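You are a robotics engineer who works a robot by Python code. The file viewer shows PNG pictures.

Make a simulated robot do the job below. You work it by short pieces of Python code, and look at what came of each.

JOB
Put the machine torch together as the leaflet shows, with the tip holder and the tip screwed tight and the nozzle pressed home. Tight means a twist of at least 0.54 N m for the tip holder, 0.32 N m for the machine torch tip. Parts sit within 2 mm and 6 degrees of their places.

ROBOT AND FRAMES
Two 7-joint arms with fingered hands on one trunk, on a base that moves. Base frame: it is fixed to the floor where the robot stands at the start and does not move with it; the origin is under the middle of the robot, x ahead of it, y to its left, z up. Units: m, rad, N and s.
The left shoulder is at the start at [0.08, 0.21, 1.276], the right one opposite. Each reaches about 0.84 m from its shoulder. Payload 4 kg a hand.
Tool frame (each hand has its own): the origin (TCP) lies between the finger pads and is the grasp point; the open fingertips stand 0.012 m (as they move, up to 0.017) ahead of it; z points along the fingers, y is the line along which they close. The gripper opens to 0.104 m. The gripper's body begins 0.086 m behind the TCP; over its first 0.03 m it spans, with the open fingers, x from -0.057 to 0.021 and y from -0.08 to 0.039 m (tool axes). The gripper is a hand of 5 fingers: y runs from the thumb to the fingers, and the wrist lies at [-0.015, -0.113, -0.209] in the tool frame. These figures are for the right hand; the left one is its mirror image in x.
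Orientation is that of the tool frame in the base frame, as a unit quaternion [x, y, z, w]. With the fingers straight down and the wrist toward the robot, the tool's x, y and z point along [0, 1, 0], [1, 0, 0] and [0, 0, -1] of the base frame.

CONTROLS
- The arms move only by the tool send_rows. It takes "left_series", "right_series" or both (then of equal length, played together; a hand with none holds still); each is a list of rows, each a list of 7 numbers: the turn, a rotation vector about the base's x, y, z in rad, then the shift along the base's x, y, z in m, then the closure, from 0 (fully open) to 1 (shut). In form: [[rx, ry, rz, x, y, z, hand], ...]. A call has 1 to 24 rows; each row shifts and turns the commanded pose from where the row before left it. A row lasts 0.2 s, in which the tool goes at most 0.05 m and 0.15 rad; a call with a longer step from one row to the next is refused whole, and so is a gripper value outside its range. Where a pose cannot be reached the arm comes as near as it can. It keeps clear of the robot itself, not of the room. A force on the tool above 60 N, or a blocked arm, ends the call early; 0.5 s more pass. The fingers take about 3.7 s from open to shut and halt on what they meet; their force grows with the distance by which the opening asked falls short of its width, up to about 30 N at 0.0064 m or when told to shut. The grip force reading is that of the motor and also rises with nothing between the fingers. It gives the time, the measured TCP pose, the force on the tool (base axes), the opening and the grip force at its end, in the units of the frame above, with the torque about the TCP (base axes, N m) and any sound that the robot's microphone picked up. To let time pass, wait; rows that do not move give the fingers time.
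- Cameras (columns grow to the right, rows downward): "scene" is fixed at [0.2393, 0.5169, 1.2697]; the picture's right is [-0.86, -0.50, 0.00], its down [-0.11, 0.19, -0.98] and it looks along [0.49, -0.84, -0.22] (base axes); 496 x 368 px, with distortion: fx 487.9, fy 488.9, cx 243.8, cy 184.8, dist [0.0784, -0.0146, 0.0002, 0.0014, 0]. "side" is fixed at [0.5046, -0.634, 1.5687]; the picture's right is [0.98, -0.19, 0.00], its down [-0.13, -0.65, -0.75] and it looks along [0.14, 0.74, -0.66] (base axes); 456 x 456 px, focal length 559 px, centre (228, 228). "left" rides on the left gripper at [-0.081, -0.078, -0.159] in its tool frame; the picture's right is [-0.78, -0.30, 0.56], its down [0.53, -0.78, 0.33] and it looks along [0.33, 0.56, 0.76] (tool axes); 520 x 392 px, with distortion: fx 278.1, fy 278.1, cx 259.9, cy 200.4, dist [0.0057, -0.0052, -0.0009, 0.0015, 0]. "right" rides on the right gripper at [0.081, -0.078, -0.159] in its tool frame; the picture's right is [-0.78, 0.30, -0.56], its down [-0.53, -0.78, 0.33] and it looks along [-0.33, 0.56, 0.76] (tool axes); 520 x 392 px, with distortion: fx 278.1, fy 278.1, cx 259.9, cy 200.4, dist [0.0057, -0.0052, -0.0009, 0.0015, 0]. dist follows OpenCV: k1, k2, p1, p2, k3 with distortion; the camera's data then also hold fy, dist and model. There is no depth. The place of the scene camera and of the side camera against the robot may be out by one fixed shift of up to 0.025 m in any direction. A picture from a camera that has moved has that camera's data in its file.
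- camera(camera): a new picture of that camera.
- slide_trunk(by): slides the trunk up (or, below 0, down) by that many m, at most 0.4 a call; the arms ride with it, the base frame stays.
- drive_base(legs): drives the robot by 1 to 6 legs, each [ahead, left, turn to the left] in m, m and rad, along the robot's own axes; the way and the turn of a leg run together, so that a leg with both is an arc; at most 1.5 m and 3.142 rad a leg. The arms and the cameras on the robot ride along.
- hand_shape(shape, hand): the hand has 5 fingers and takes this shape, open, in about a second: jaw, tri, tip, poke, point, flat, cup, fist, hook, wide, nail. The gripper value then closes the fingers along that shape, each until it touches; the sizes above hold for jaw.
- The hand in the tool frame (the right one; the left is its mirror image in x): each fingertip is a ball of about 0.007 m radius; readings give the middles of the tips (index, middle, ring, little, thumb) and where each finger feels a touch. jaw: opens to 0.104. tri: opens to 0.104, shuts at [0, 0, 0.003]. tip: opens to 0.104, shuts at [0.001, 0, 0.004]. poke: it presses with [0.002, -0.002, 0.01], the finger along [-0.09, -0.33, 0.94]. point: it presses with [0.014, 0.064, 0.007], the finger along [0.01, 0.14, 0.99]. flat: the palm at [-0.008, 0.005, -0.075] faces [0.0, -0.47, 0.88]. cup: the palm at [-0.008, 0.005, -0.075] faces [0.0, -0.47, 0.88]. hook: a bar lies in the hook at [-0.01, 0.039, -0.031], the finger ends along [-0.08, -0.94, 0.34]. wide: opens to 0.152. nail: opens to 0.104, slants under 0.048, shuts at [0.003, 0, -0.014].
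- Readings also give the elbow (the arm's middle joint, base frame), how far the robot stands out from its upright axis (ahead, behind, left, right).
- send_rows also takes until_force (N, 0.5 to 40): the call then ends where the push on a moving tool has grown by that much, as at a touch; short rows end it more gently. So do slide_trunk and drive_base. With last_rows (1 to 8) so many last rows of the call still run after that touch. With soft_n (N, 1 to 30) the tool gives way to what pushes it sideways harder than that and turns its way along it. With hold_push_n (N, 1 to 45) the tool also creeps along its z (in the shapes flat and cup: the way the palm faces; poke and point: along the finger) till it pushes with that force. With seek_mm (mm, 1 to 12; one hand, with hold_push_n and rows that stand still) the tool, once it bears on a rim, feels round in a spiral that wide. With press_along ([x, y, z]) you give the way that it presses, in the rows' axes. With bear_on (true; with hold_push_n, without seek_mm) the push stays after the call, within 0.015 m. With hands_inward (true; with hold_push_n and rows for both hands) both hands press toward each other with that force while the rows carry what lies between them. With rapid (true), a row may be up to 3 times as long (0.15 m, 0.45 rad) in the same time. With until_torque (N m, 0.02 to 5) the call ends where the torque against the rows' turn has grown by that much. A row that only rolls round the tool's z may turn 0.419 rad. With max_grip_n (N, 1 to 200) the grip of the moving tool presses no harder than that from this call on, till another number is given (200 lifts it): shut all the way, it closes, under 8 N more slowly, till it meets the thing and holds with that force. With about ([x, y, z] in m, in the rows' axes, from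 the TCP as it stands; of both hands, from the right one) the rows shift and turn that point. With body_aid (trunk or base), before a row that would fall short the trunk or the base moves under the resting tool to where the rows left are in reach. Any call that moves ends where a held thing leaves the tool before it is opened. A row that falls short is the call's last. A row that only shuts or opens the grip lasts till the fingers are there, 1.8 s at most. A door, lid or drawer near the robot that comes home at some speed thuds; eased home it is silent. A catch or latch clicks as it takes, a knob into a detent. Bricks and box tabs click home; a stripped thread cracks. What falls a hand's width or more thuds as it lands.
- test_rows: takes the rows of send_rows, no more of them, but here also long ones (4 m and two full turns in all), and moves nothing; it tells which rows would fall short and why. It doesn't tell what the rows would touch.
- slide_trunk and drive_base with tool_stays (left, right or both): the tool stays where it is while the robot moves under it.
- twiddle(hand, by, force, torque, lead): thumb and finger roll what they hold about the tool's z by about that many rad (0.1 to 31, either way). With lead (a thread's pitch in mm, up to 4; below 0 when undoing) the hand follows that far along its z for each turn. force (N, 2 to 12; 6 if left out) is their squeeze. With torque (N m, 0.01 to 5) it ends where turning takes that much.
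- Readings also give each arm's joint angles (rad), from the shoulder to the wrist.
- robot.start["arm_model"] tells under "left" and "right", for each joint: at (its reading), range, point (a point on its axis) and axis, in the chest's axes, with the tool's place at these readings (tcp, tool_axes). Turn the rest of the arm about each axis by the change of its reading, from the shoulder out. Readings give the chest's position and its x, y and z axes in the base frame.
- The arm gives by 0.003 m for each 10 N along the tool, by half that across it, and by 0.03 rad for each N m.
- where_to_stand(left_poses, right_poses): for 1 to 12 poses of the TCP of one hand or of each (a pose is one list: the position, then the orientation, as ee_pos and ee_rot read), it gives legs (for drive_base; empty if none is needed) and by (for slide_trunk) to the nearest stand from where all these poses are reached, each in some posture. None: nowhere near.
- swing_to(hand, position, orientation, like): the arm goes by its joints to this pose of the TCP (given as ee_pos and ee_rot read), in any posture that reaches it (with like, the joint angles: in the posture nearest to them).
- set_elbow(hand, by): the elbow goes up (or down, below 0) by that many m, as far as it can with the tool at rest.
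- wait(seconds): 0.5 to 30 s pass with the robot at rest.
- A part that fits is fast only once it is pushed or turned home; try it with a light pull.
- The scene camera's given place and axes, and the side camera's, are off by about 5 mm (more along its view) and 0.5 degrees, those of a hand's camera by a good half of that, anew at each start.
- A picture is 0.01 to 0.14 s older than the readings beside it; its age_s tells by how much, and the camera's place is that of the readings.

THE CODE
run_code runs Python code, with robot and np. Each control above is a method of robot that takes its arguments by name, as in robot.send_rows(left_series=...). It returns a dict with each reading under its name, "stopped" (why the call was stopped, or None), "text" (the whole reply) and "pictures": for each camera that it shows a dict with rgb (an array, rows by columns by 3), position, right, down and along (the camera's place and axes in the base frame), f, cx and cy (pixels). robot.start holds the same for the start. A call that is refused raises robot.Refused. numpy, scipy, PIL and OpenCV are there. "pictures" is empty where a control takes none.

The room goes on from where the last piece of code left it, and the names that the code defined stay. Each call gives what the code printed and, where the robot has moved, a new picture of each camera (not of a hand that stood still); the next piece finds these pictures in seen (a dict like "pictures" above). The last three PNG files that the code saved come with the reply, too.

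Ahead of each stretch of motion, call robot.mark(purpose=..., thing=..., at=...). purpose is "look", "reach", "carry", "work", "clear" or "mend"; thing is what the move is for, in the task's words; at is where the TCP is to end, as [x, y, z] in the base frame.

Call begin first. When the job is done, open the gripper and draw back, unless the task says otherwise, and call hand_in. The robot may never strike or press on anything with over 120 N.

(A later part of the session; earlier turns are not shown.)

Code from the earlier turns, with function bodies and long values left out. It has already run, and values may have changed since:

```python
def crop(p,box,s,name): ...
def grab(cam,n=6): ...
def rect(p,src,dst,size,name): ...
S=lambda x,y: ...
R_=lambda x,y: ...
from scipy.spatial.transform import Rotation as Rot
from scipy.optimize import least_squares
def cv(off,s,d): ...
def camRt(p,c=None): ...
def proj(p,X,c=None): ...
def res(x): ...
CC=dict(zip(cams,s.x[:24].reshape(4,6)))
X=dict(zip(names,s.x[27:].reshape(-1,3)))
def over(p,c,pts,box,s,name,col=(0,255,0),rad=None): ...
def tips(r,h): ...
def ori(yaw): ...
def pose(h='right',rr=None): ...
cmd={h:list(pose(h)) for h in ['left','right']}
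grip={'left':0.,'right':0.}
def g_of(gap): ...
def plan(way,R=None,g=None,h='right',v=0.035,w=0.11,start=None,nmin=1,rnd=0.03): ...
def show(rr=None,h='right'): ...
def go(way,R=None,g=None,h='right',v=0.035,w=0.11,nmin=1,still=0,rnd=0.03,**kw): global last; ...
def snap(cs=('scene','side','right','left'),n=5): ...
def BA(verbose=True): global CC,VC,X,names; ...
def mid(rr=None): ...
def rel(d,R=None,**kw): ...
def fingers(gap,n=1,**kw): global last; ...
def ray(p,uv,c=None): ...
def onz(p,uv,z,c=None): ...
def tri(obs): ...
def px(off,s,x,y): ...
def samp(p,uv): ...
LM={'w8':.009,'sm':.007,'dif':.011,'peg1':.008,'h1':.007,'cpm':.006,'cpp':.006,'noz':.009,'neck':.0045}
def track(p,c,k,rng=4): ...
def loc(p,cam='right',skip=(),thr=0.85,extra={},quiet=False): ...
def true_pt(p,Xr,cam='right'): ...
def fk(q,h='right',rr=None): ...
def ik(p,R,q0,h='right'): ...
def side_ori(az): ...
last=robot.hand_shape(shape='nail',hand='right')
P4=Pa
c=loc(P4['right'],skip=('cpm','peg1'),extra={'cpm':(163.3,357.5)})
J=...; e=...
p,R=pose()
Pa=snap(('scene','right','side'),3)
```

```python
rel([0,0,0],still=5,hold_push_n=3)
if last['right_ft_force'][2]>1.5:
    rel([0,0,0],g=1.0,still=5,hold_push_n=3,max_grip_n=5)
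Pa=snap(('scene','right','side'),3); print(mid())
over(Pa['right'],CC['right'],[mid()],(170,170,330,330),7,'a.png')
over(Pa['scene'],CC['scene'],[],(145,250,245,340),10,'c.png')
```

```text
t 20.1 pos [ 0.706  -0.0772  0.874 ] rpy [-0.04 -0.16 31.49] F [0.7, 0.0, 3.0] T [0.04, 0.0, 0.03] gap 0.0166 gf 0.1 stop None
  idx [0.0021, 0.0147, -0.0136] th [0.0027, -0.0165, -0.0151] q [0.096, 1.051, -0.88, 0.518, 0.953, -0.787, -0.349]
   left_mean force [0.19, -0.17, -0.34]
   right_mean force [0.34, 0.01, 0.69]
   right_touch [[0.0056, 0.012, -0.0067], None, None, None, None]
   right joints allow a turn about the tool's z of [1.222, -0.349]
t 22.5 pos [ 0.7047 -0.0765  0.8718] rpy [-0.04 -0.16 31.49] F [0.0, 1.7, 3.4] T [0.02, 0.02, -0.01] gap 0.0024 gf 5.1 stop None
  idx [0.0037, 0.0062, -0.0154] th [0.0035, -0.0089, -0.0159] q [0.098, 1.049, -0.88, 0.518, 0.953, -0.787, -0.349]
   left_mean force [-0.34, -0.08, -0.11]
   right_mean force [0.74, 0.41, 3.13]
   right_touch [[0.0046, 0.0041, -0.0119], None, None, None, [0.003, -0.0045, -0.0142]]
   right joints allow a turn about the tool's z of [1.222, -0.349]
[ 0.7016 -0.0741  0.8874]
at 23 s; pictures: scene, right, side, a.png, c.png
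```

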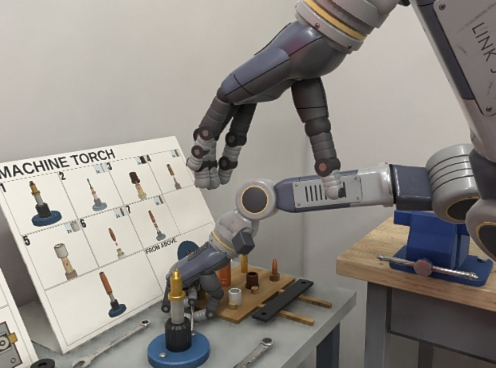

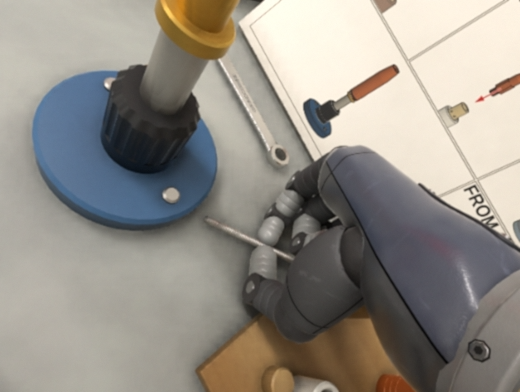

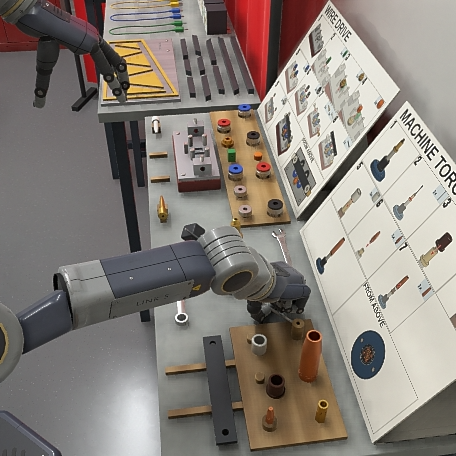

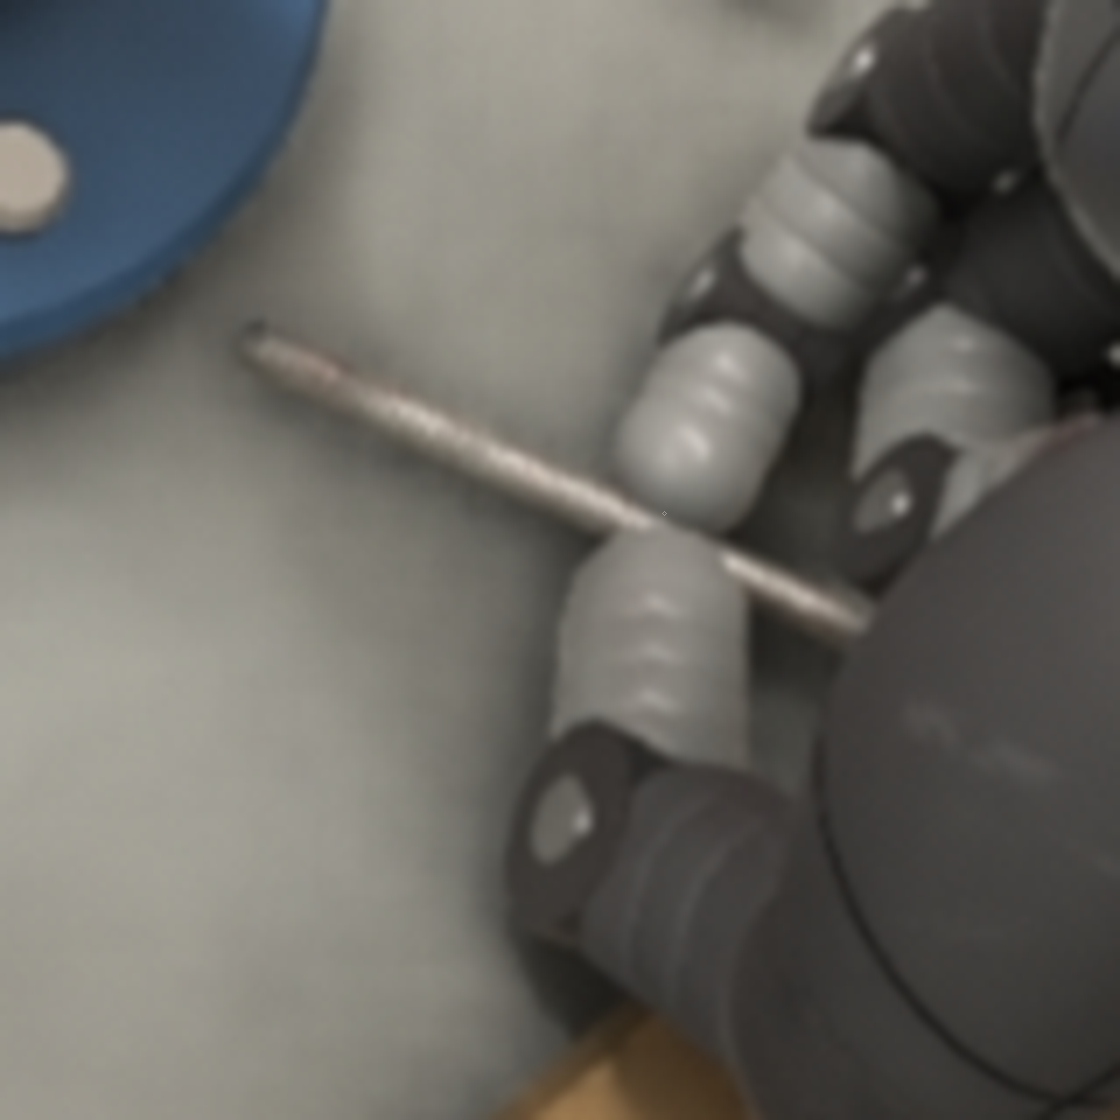

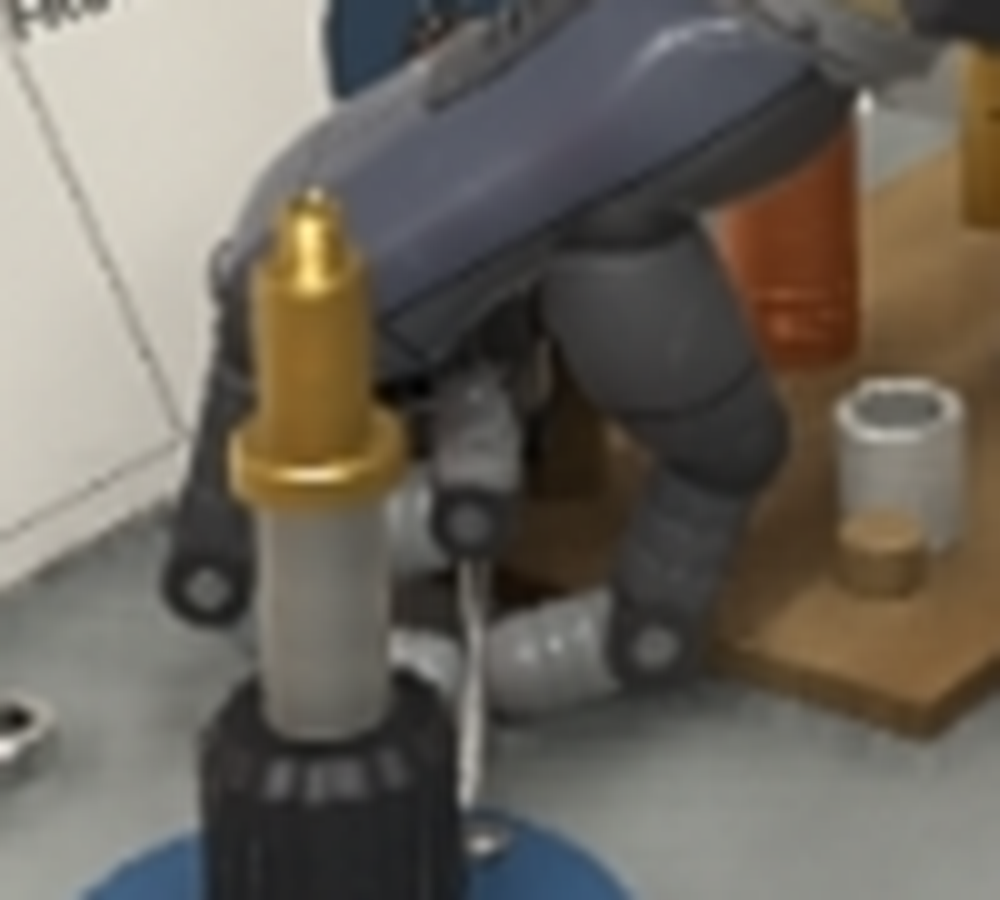

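```python
rel([0,0,0.022],v=0.008,still=4)
Pa=snap(('scene','right','side'),3); print(mid())
over(Pa['right'],CC['right'],[mid()],(170,170,330,330),7,'a.png')
over(Pa['scene'],CC['scene'],[],(145,240,245,330),10,'b.png')
over(Pa['side'],CC['side'],[],(220,240,340,360),9,'c.png')
```

```text
t 24.2 pos [ 0.705  -0.0756  0.892 ] rpy [-0.1  -0.06 31.49] F [-0.5, 0.1, -0.3] T [0.0, -0.02, -0.04] gap 0.0019 gf 5.0 stop None
  idx [0.0036, 0.0067, -0.0138] th [0.0035, -0.0089, -0.0159] q [0.119, 1.063, -0.885, 0.583, 0.925, -0.841, -0.3]
   left_mean force [-0.23, 0.05, 0.0]
   right_mean force [0.04, -0.12, 0.18]
   right_touch [[0.0041, 0.0013, -0.0141], None, None, None, [0.0032, -0.0041, -0.0142]]
   right joints allow a turn about the tool's z of [1.222, -0.349]
[ 0.7022 -0.0731  0.9068]
at 24 s; pictures: scene, right, side, a.png, b.png, c.png
```

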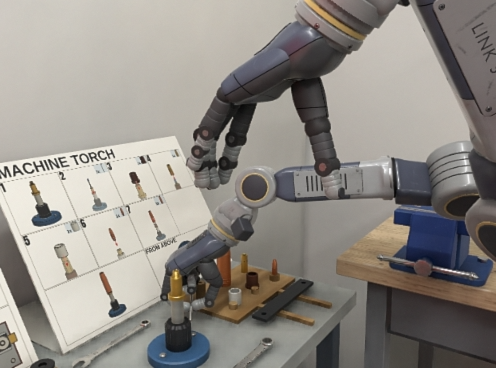

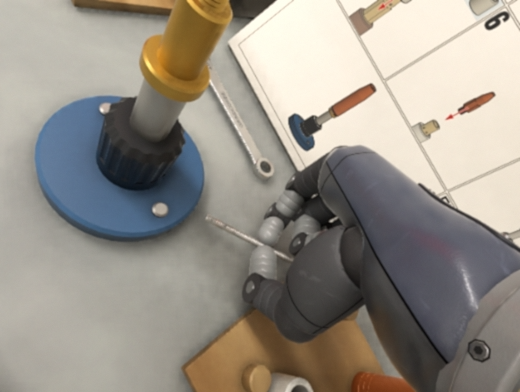

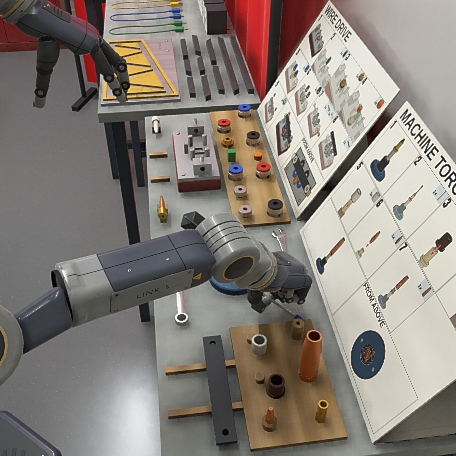

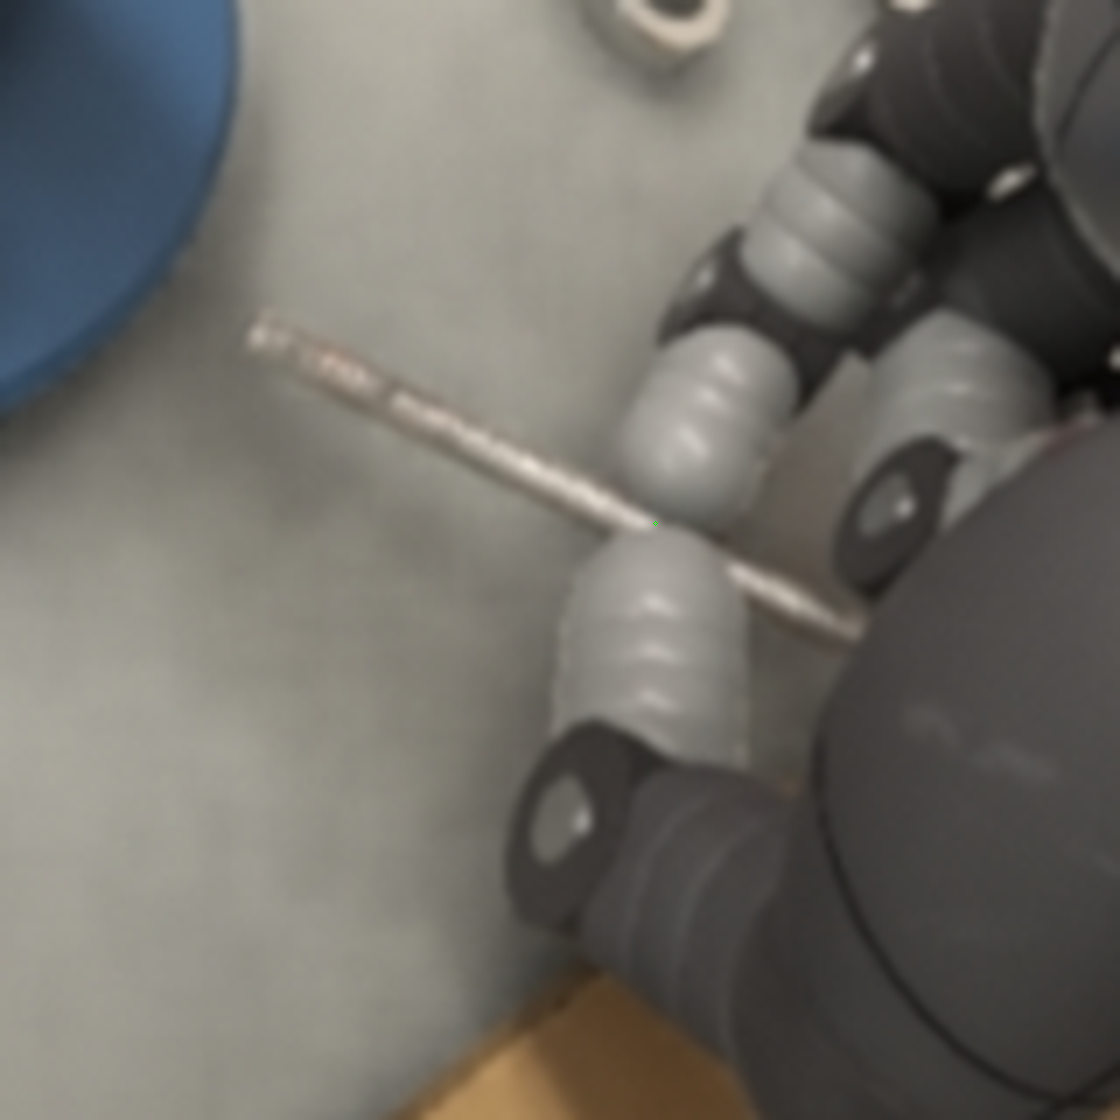

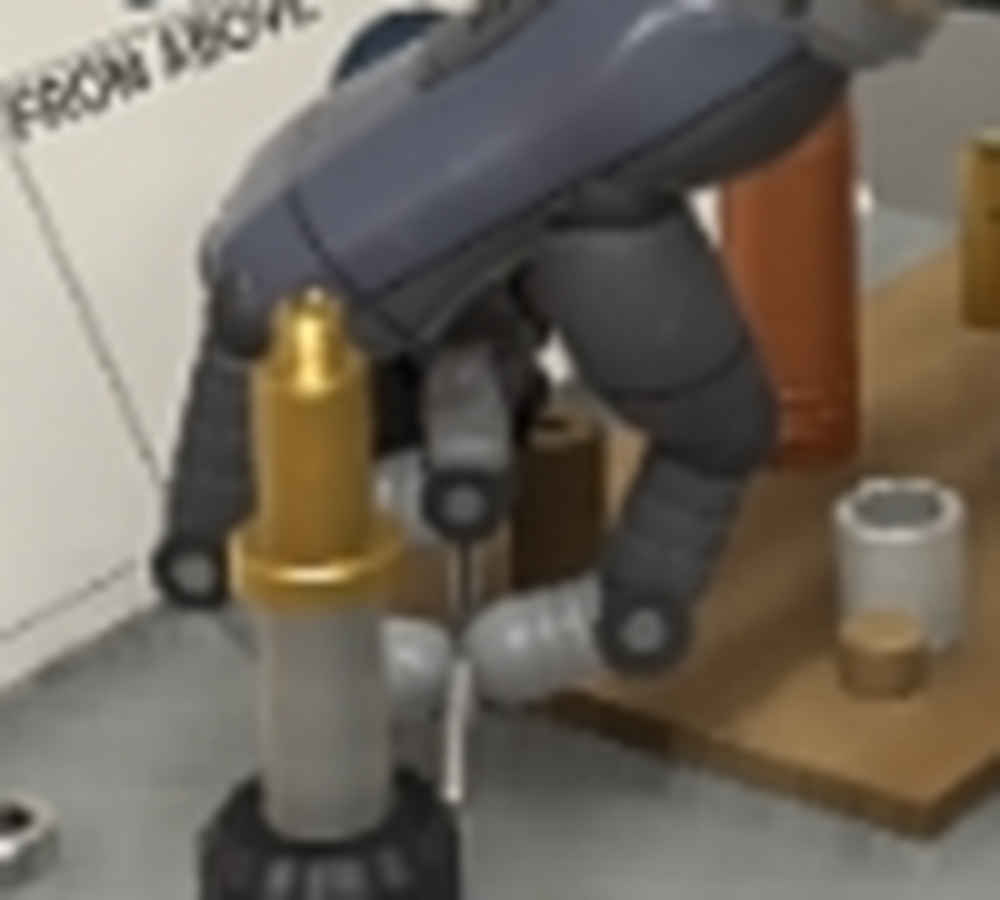

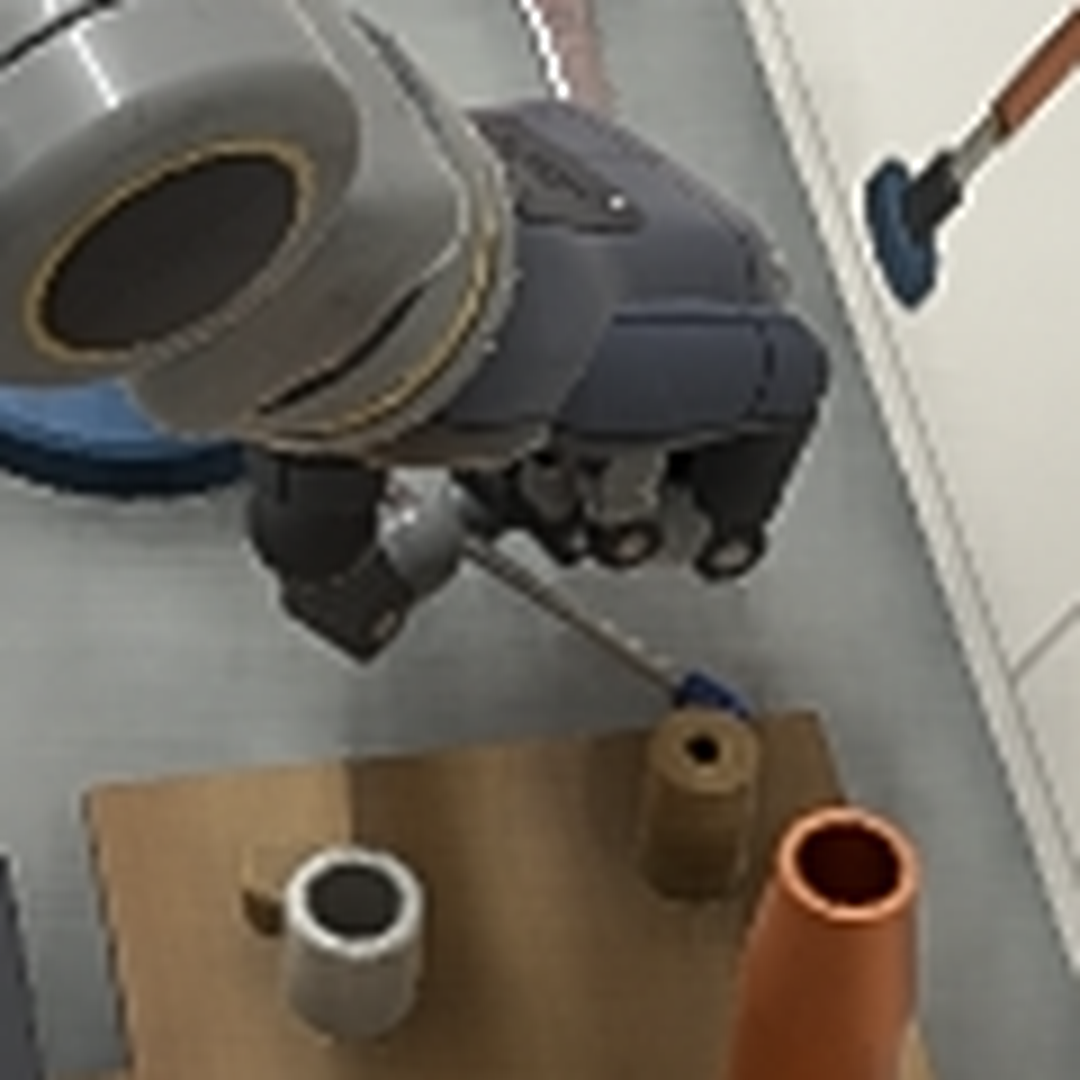

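```python
P5=Pa
c=loc(P5['right'],skip=('cpm','peg1','neck'))
E,e=tri([(P5['right'],px((170,170),7,255,333),c),(P5['scene'],px((145,240),10,453,795),CC['scene'])]);print(E,e)
p,R=pose(); Et=R.inv().apply(E-true_pt(P5['right'],p)); print(Et)
def retime(rows,a,b):
    rows=np.array(rows); rv=rows[:,:3].sum(0); n=len(rows)
    u=np.clip((np.linspace(0,1,n+1)-a)/(b-a),0,1); u=0.5*u+0.5*(3*u*u-2*u**3)
    rows[:,:3]=np.diff(u)[:,None]*rv; return rows.tolist()
def sim(rows,pts,start=None):
    p,R=start or cmd['right']; out=[]
    for r_ in rows:
        R=Rot.from_rotvec(r_[:3])*R; p=p+r_[3:6]; out.append(p+R.apply(pts))
    return np.array(out)
def align(R,d_tool,to=(0,0,-1)):
    d=R.apply(d_tool/np.linalg.norm(d_tool)); ax=np.cross(d,to); s=np.linalg.norm(ax)
    return Rot.from_rotvec(ax/s*np.arctan2(s,d@np.array(to)))*R
Gt=np.array([0.0036,-0.0014,-0.0141]); dt=Et-Gt; print(dt,np.linalg.norm(dt))
Rt=align(side_ori(-10),dt); pt=X['neck']+[0,0,0.014]-Rt.apply(Et); print(pt)
p=cmd['right'][0]
rows,end=plan([p+[0,0,0.09],[0.693,-0.045,pt[2]+0.008],pt],Rt,v=0.014,rnd=0.04); rows=retime(rows,0.17,0.92)
print(len(rows),np.linalg.norm(np.array(rows)[:,:3],axis=1).max())
print(sim(rows,[Et,Gt-dt*1.65,[0.081,-0.078,-0.159]]).reshape(len(rows),-1).round(3))
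print(robot.test_rows(right_series=rows)['text'])
```

```text
loc right [-0.0006  0.0008  0.0019  0.0001  0.0002  0.0006] {'w8': [-0.2, -0.1], 'sm': [0.1, 0.1]}
[ 0.6765 -0.04    0.9071] [ 0.13 -0.15  0.46  0.26]
[ 0.0454 -0.006  -0.0157]
[ 0.0418 -0.0046 -0.0016] 0.042082924282624314
[0.6751 0.009  1.0697]
22 0.13086366941524483
[[ 0.676 -0.041  0.915  0.744 -0.129  0.91   0.595 -0.048  1.058]
 [ 0.676 -0.041  0.921  0.744 -0.129  0.917  0.595 -0.048  1.064]
 [ 0.676 -0.041  0.93   0.744 -0.129  0.925  0.595 -0.048  1.073]
 [ 0.676 -0.041  0.938  0.744 -0.129  0.936  0.593 -0.048  1.081]
 [ 0.674 -0.041  0.946  0.745 -0.127  0.95   0.585 -0.045  1.084]
 [ 0.672 -0.042  0.954  0.745 -0.126  0.966  0.574 -0.043  1.086]
 [ 0.671 -0.042  0.962  0.744 -0.123  0.984  0.562 -0.04   1.086]
 [ 0.669 -0.042  0.971  0.743 -0.119  1.003  0.55  -0.038  1.084]
 [ 0.667 -0.042  0.979  0.74  -0.114  1.022  0.538 -0.036  1.08 ]
 [ 0.666 -0.041  0.987  0.737 -0.107  1.042  0.527 -0.035  1.074]
 [ 0.665 -0.04   0.994  0.732 -0.099  1.061  0.517 -0.035  1.067]
 [ 0.664 -0.039  1.002  0.726 -0.09   1.079  0.51  -0.036  1.059]
 [ 0.664 -0.037  1.01   0.72  -0.081  1.096  0.505 -0.038  1.05 ]
 [ 0.665 -0.036  1.018  0.713 -0.072  1.112  0.502 -0.042  1.041]
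 [ 0.665 -0.032  1.025  0.705 -0.061  1.125  0.501 -0.044  1.032]
 [ 0.665 -0.027  1.03   0.696 -0.049  1.135  0.502 -0.045  1.023]
 [ 0.665 -0.02   1.031  0.687 -0.035  1.14   0.504 -0.044  1.011]
 [ 0.665 -0.013  1.03   0.679 -0.022  1.14   0.506 -0.043  0.998]
 [ 0.665 -0.006  1.027  0.672 -0.011  1.138  0.509 -0.042  0.987]
 [ 0.664 -0.     1.025  0.666 -0.001  1.137  0.512 -0.041  0.978]
 [ 0.663  0.006  1.024  0.663  0.006  1.136  0.512 -0.036  0.975]
 [ 0.661  0.011  1.023  0.661  0.011  1.135  0.51  -0.031  0.975]]
every row is in reach
right fingertips at the last pose, as now bent (base frame): [[0.662, 0.017, 1.065], [0.618, 0.015, 1.075], [0.609, 0.012, 1.091], [0.604, 0.011, 1.103], [0.658, 0.002, 1.065]]
at 24 s; pictures: scene, side
```

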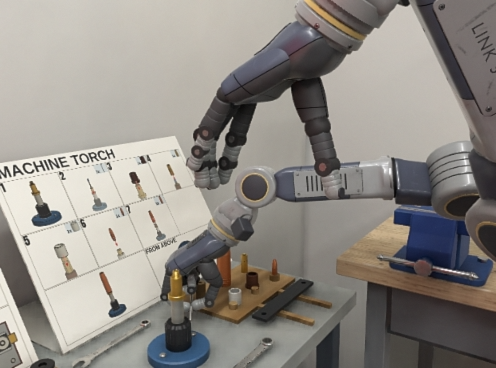

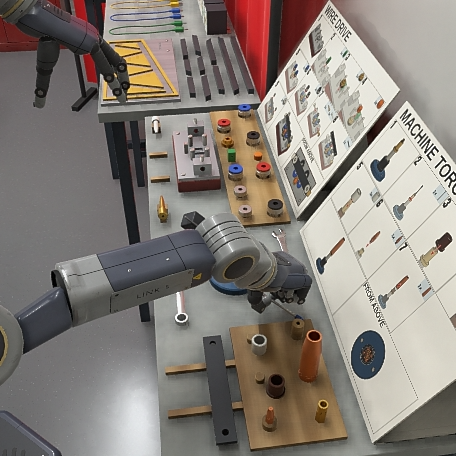

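```python
robot.mark(purpose='carry',thing='liner',at=[0.675,0.009,1.03])
def run(rows,end,**kw):
    global last
    last=robot.send_rows(right_series=rows,**kw); grip['right']=rows[-1][6]
    cmd['right']=end if not last['stopped'] else list(pose()); show(); return last
run(rows,end)
Pa=snap(); print(mid())
N=X['neck']
def around(p,c,Xp,hw,hh,s,name,pts=None):
    u=proj(p,Xp,c)[0]; box=(int(u[0]-hw),int(u[1]-hh),int(u[0]-hw)+2*hw,int(u[1]-hh)+2*hh); print(name,box,s)
    over(p,c,[] if pts is None else pts,box,s,name); return box
ax=[N+[0,0,z] for z in (0,0.014,0.04,0.08,0.12)]
around(Pa['right'],CC['right'],N+[0,0,.05],100,80,6,'a.png',ax)
around(Pa['scene'],CC['scene'],N+[0,0,.055],40,60,10,'b.png',ax)
around(Pa['side'],CC['side'],N+[0,0,.055],40,50,12,'c.png',ax)
```

```text
t 29.0 pos [0.6751 0.0091 1.0687] rpy [-92.37  -6.4   79.89] F [0.0, 0.9, 0.2] T [0.0, 0.01, 0.01] gap 0.0014 gf 5.0 stop None
  idx [0.0051, 0.0047, -0.0145] th [0.0019, -0.0109, -0.0166] q [0.209, 0.541, -0.908, 1.335, -1.122, -0.206, 0.014]
   right_touch [[0.0045, -0.0001, -0.0142], None, None, None, [0.0023, -0.0042, -0.0145]]
   right joints allow a turn about the tool's z of [0.0, 0.0]
[0.6595 0.0092 1.0642]
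a.png (155, 164, 355, 324) 6
b.png (134, 172, 214, 292) 10
c.png (195, 140, 275, 240) 12
at 29 s; pictures: scene, right, side, a.png, b.png, c.png
```

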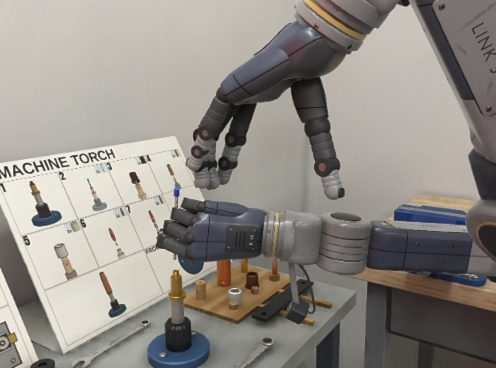

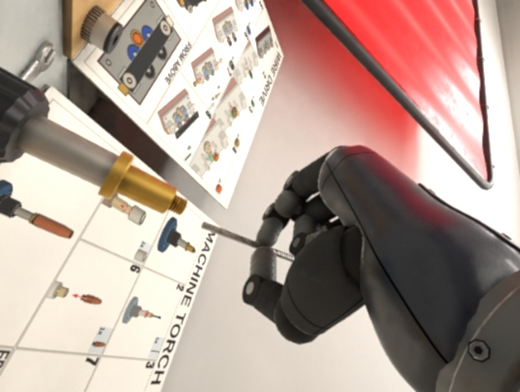

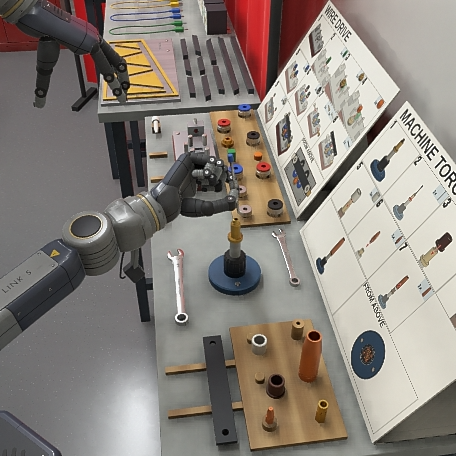

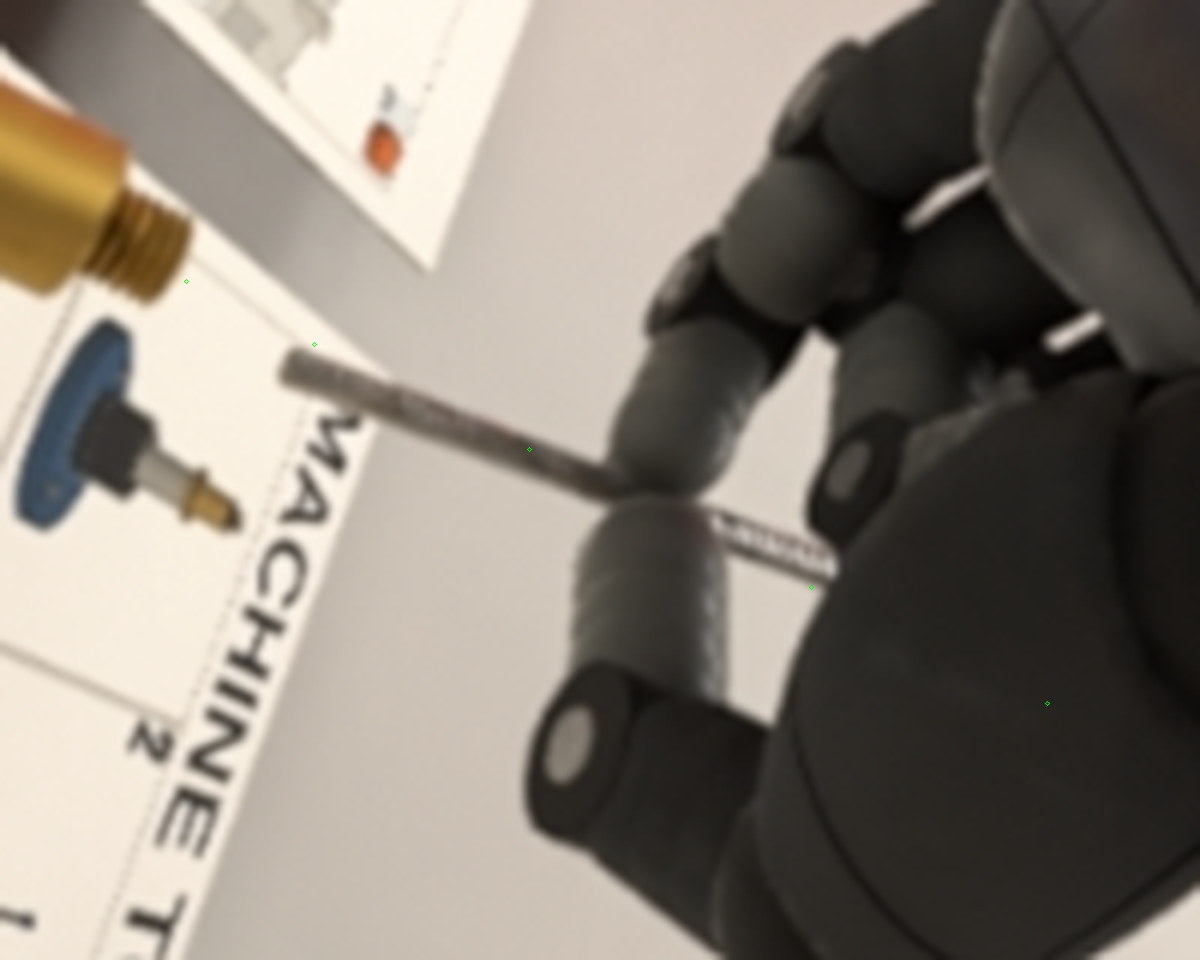

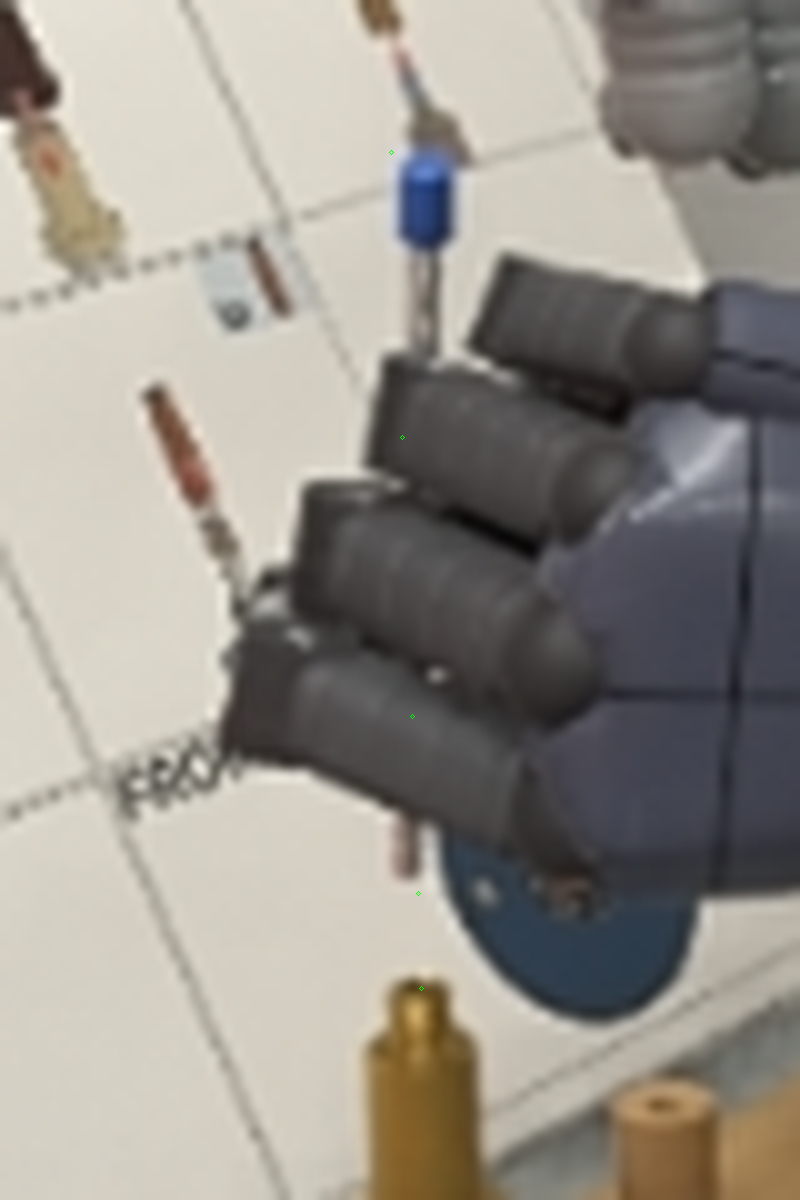

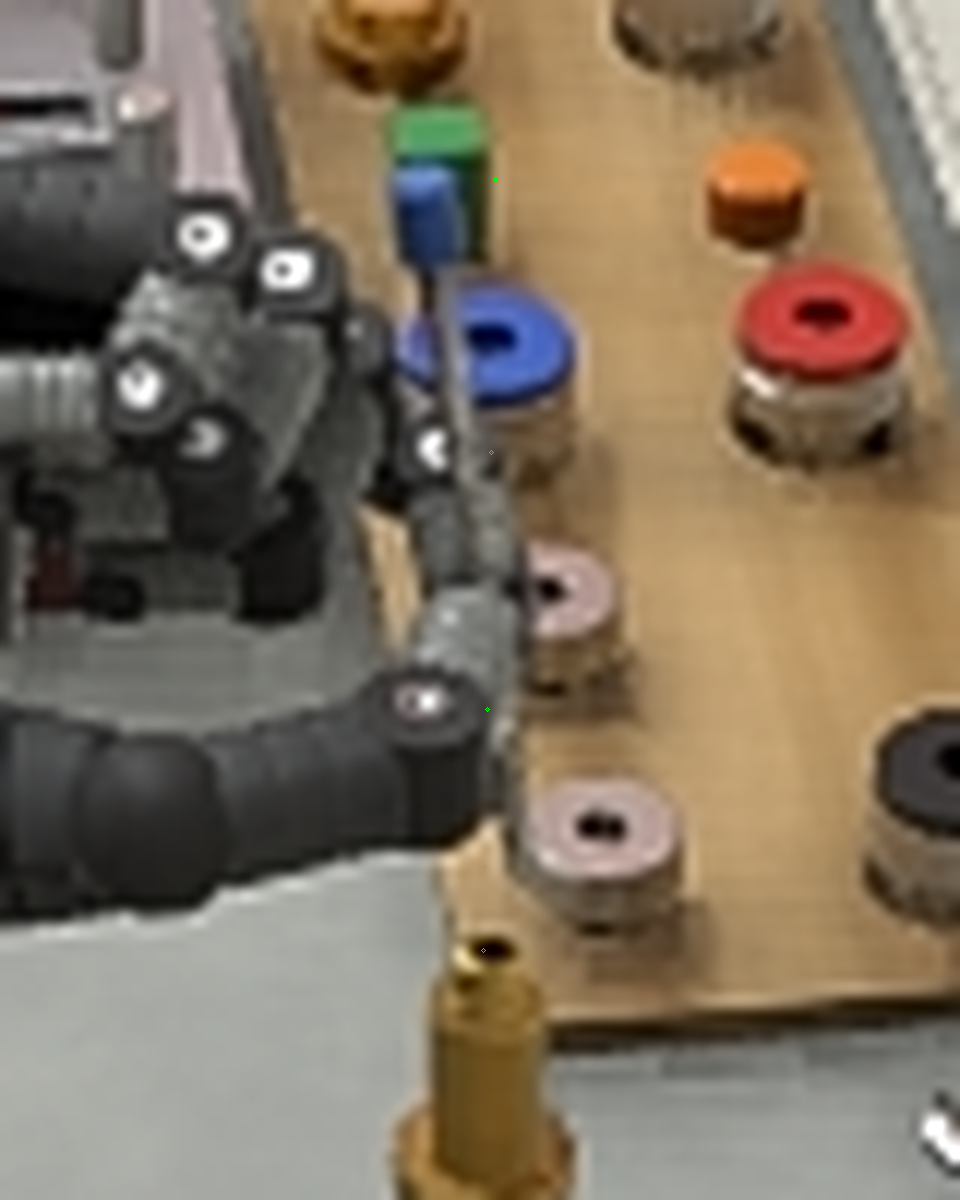

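```python
P6=Pa
c=loc(P6['right'],skip=list(LM),extra={'neck':px((155,164),6,169,262)})
def fitrod(obsE,obsH,obsL,L=0.101):
    def f(x):
        E,H=x[:3],x[3:]; r=[]
        for p,uv,c,s in obsE: r+=list((proj(p,E,c)[0]-uv)/s)
        for p,uv,c,s in obsH: r+=list((proj(p,H,c)[0]-uv)/s)
        for p,uv,c,s in obsL:
            a,b=proj(p,[E,H],c); n=(b-a)/np.linalg.norm(b-a); w=np.array(uv)-a; r.append((n[0]*w[1]-n[1]*w[0])/s)
        return np.r_[r,(np.linalg.norm(H-E)-L)/0.002]
    s=least_squares(f,np.r_[N+[0,0,.01],N+[0,0,.11]],x_scale=.001); print(s.fun.round(1)); return s.x[:3],s.x[3:]
E,H=fitrod([(P6['right'],px((155,164),6,289,366),c,.3),(P6['scene'],px((134,172),10,405,874),CC['scene'],.3),(P6['side'],px((195,140),12,522,868),CC['side'],1)],
 [(P6['scene'],px((134,172),10,426,201),CC['scene'],.3),(P6['side'],px((195,140),12,427,217),CC['side'],.3)],[(P6['right'],px((155,164),6,830,567),c,.3),(P6['right'],px((155,164),6,590,479),c,.3)])
print(E-N,H-N,(H-E)/np.linalg.norm(H-E),np.linalg.norm(H-E))
around(P6['left'],CC['left'],N+[0,0,.055],50,60,10,'a.png',[N,E,H])
crop(P6['right'],(90,140,230,250),9,'b.png')
```

```text
loc right [ 0.0011 -0.0012  0.0003  0.0014  0.0017  0.0001] {'neck': [0.0, 0.0]}
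[-0.6 -0.8  0.8 -1.9 -0.1 -0.1  0.   1.  -0.2 -1.3 -0.9  0.4 -0.8]
[ 0.0041 -0.0029  0.0159] [-0.0078  0.0029  0.1144] [-0.12    0.0581  0.9911] 0.09939345450696198
a.png (281, 21, 381, 141) 10
at 29 s; pictures: a.png, b.png
```

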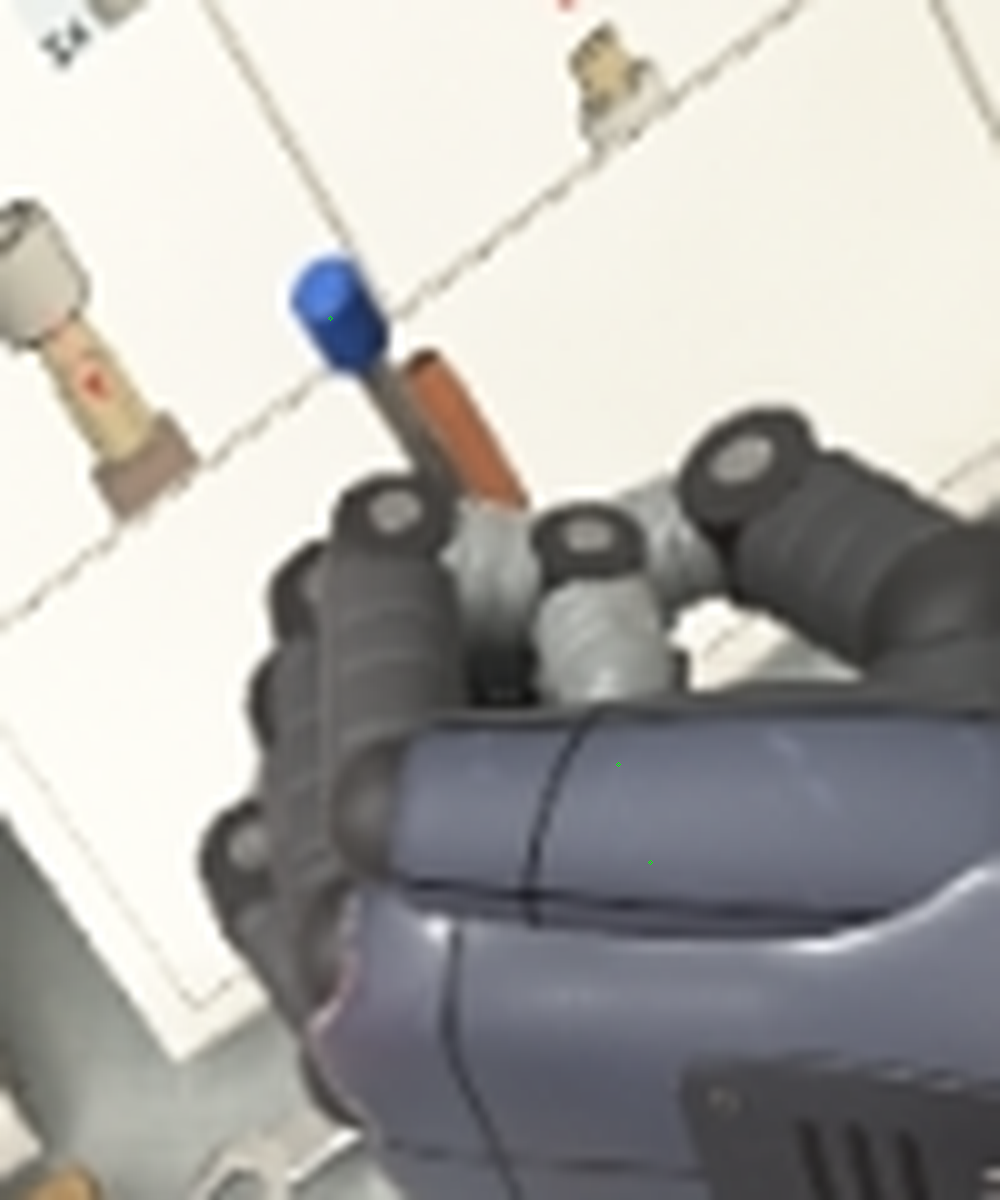

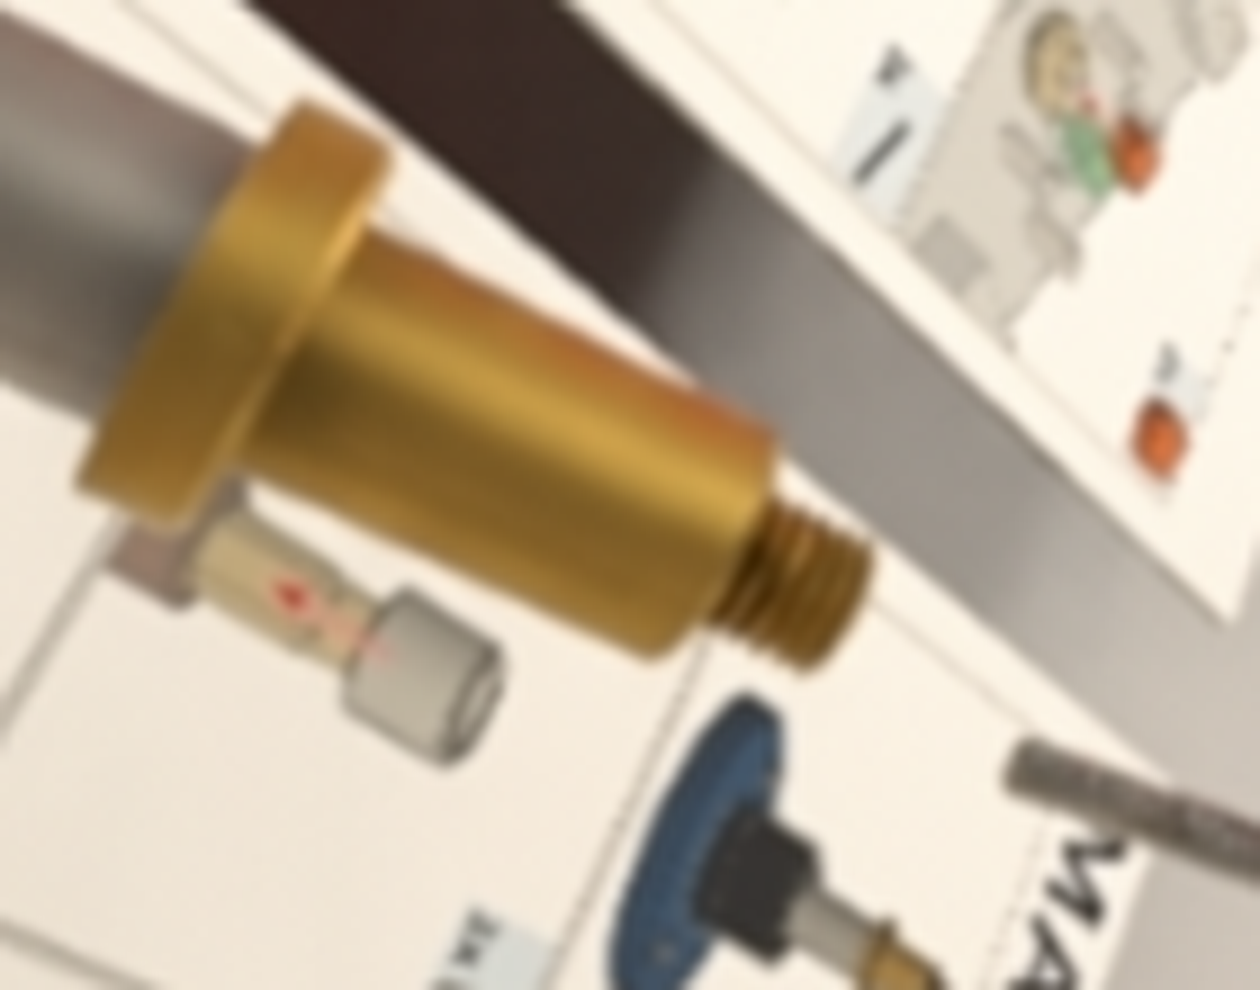

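```python
def fix(pic,E,dirv,target,**kw):
    p=true_pt(pic,pose()[0]); d=np.array(dirv)/np.linalg.norm(dirv); ax=np.cross(d,[0,0,1.]); s=np.linalg.norm(ax)
    dR=Rot.from_rotvec(ax/max(s,1e-9)*np.arcsin(s))
    pn=np.array(target)+dR.apply(p-E); print('shift',pn-p,'turn',np.degrees(dR.as_rotvec()))
    return rel(pn-p,dR*cmd['right'][1],**kw)
fix(P6['right'],E,[-0.115,0.052,0.99],N+[0,0,0.004],v=0.008,w=0.06)
Pa=snap(n=4)
ax=[N+[0,0,z] for z in (0,0.04,0.105)]
crop(Pa['right'],(160,185,300,285),10,'a.png')
around(Pa['scene'],CC['scene'],N+[0,0,.05],25,50,13,'b.png',ax)
around(Pa['side'],CC['side'],N+[0,0,.05],25,40,16,'c.png',ax)
```

```text
shift [ 0.0011  0.0006 -0.0133] turn [ 2.9933  6.6199 -0.    ]
t 30.2 pos [0.6752 0.0086 1.0563] rpy [-84.98  -7.99  78.91] F [0.0, -0.3, -0.4] T [-0.03, -0.01, 0.0] gap 0.001 gf 5.5 stop None
  idx [0.0038, 0.0049, -0.0138] th [0.0037, -0.0104, -0.0154] q [0.295, 0.625, -1.077, 1.353, -0.773, -0.3, -0.106]
   right_touch [[0.0042, -0.0001, -0.0145], None, None, None, [0.0031, -0.0033, -0.013]]
   right joints allow a turn about the tool's z of [0.0, -1.745]
b.png (149, 186, 199, 286) 13
c.png (210, 153, 260, 233) 16
at 30 s; pictures: scene, right, side, a.png, b.png, c.png
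```

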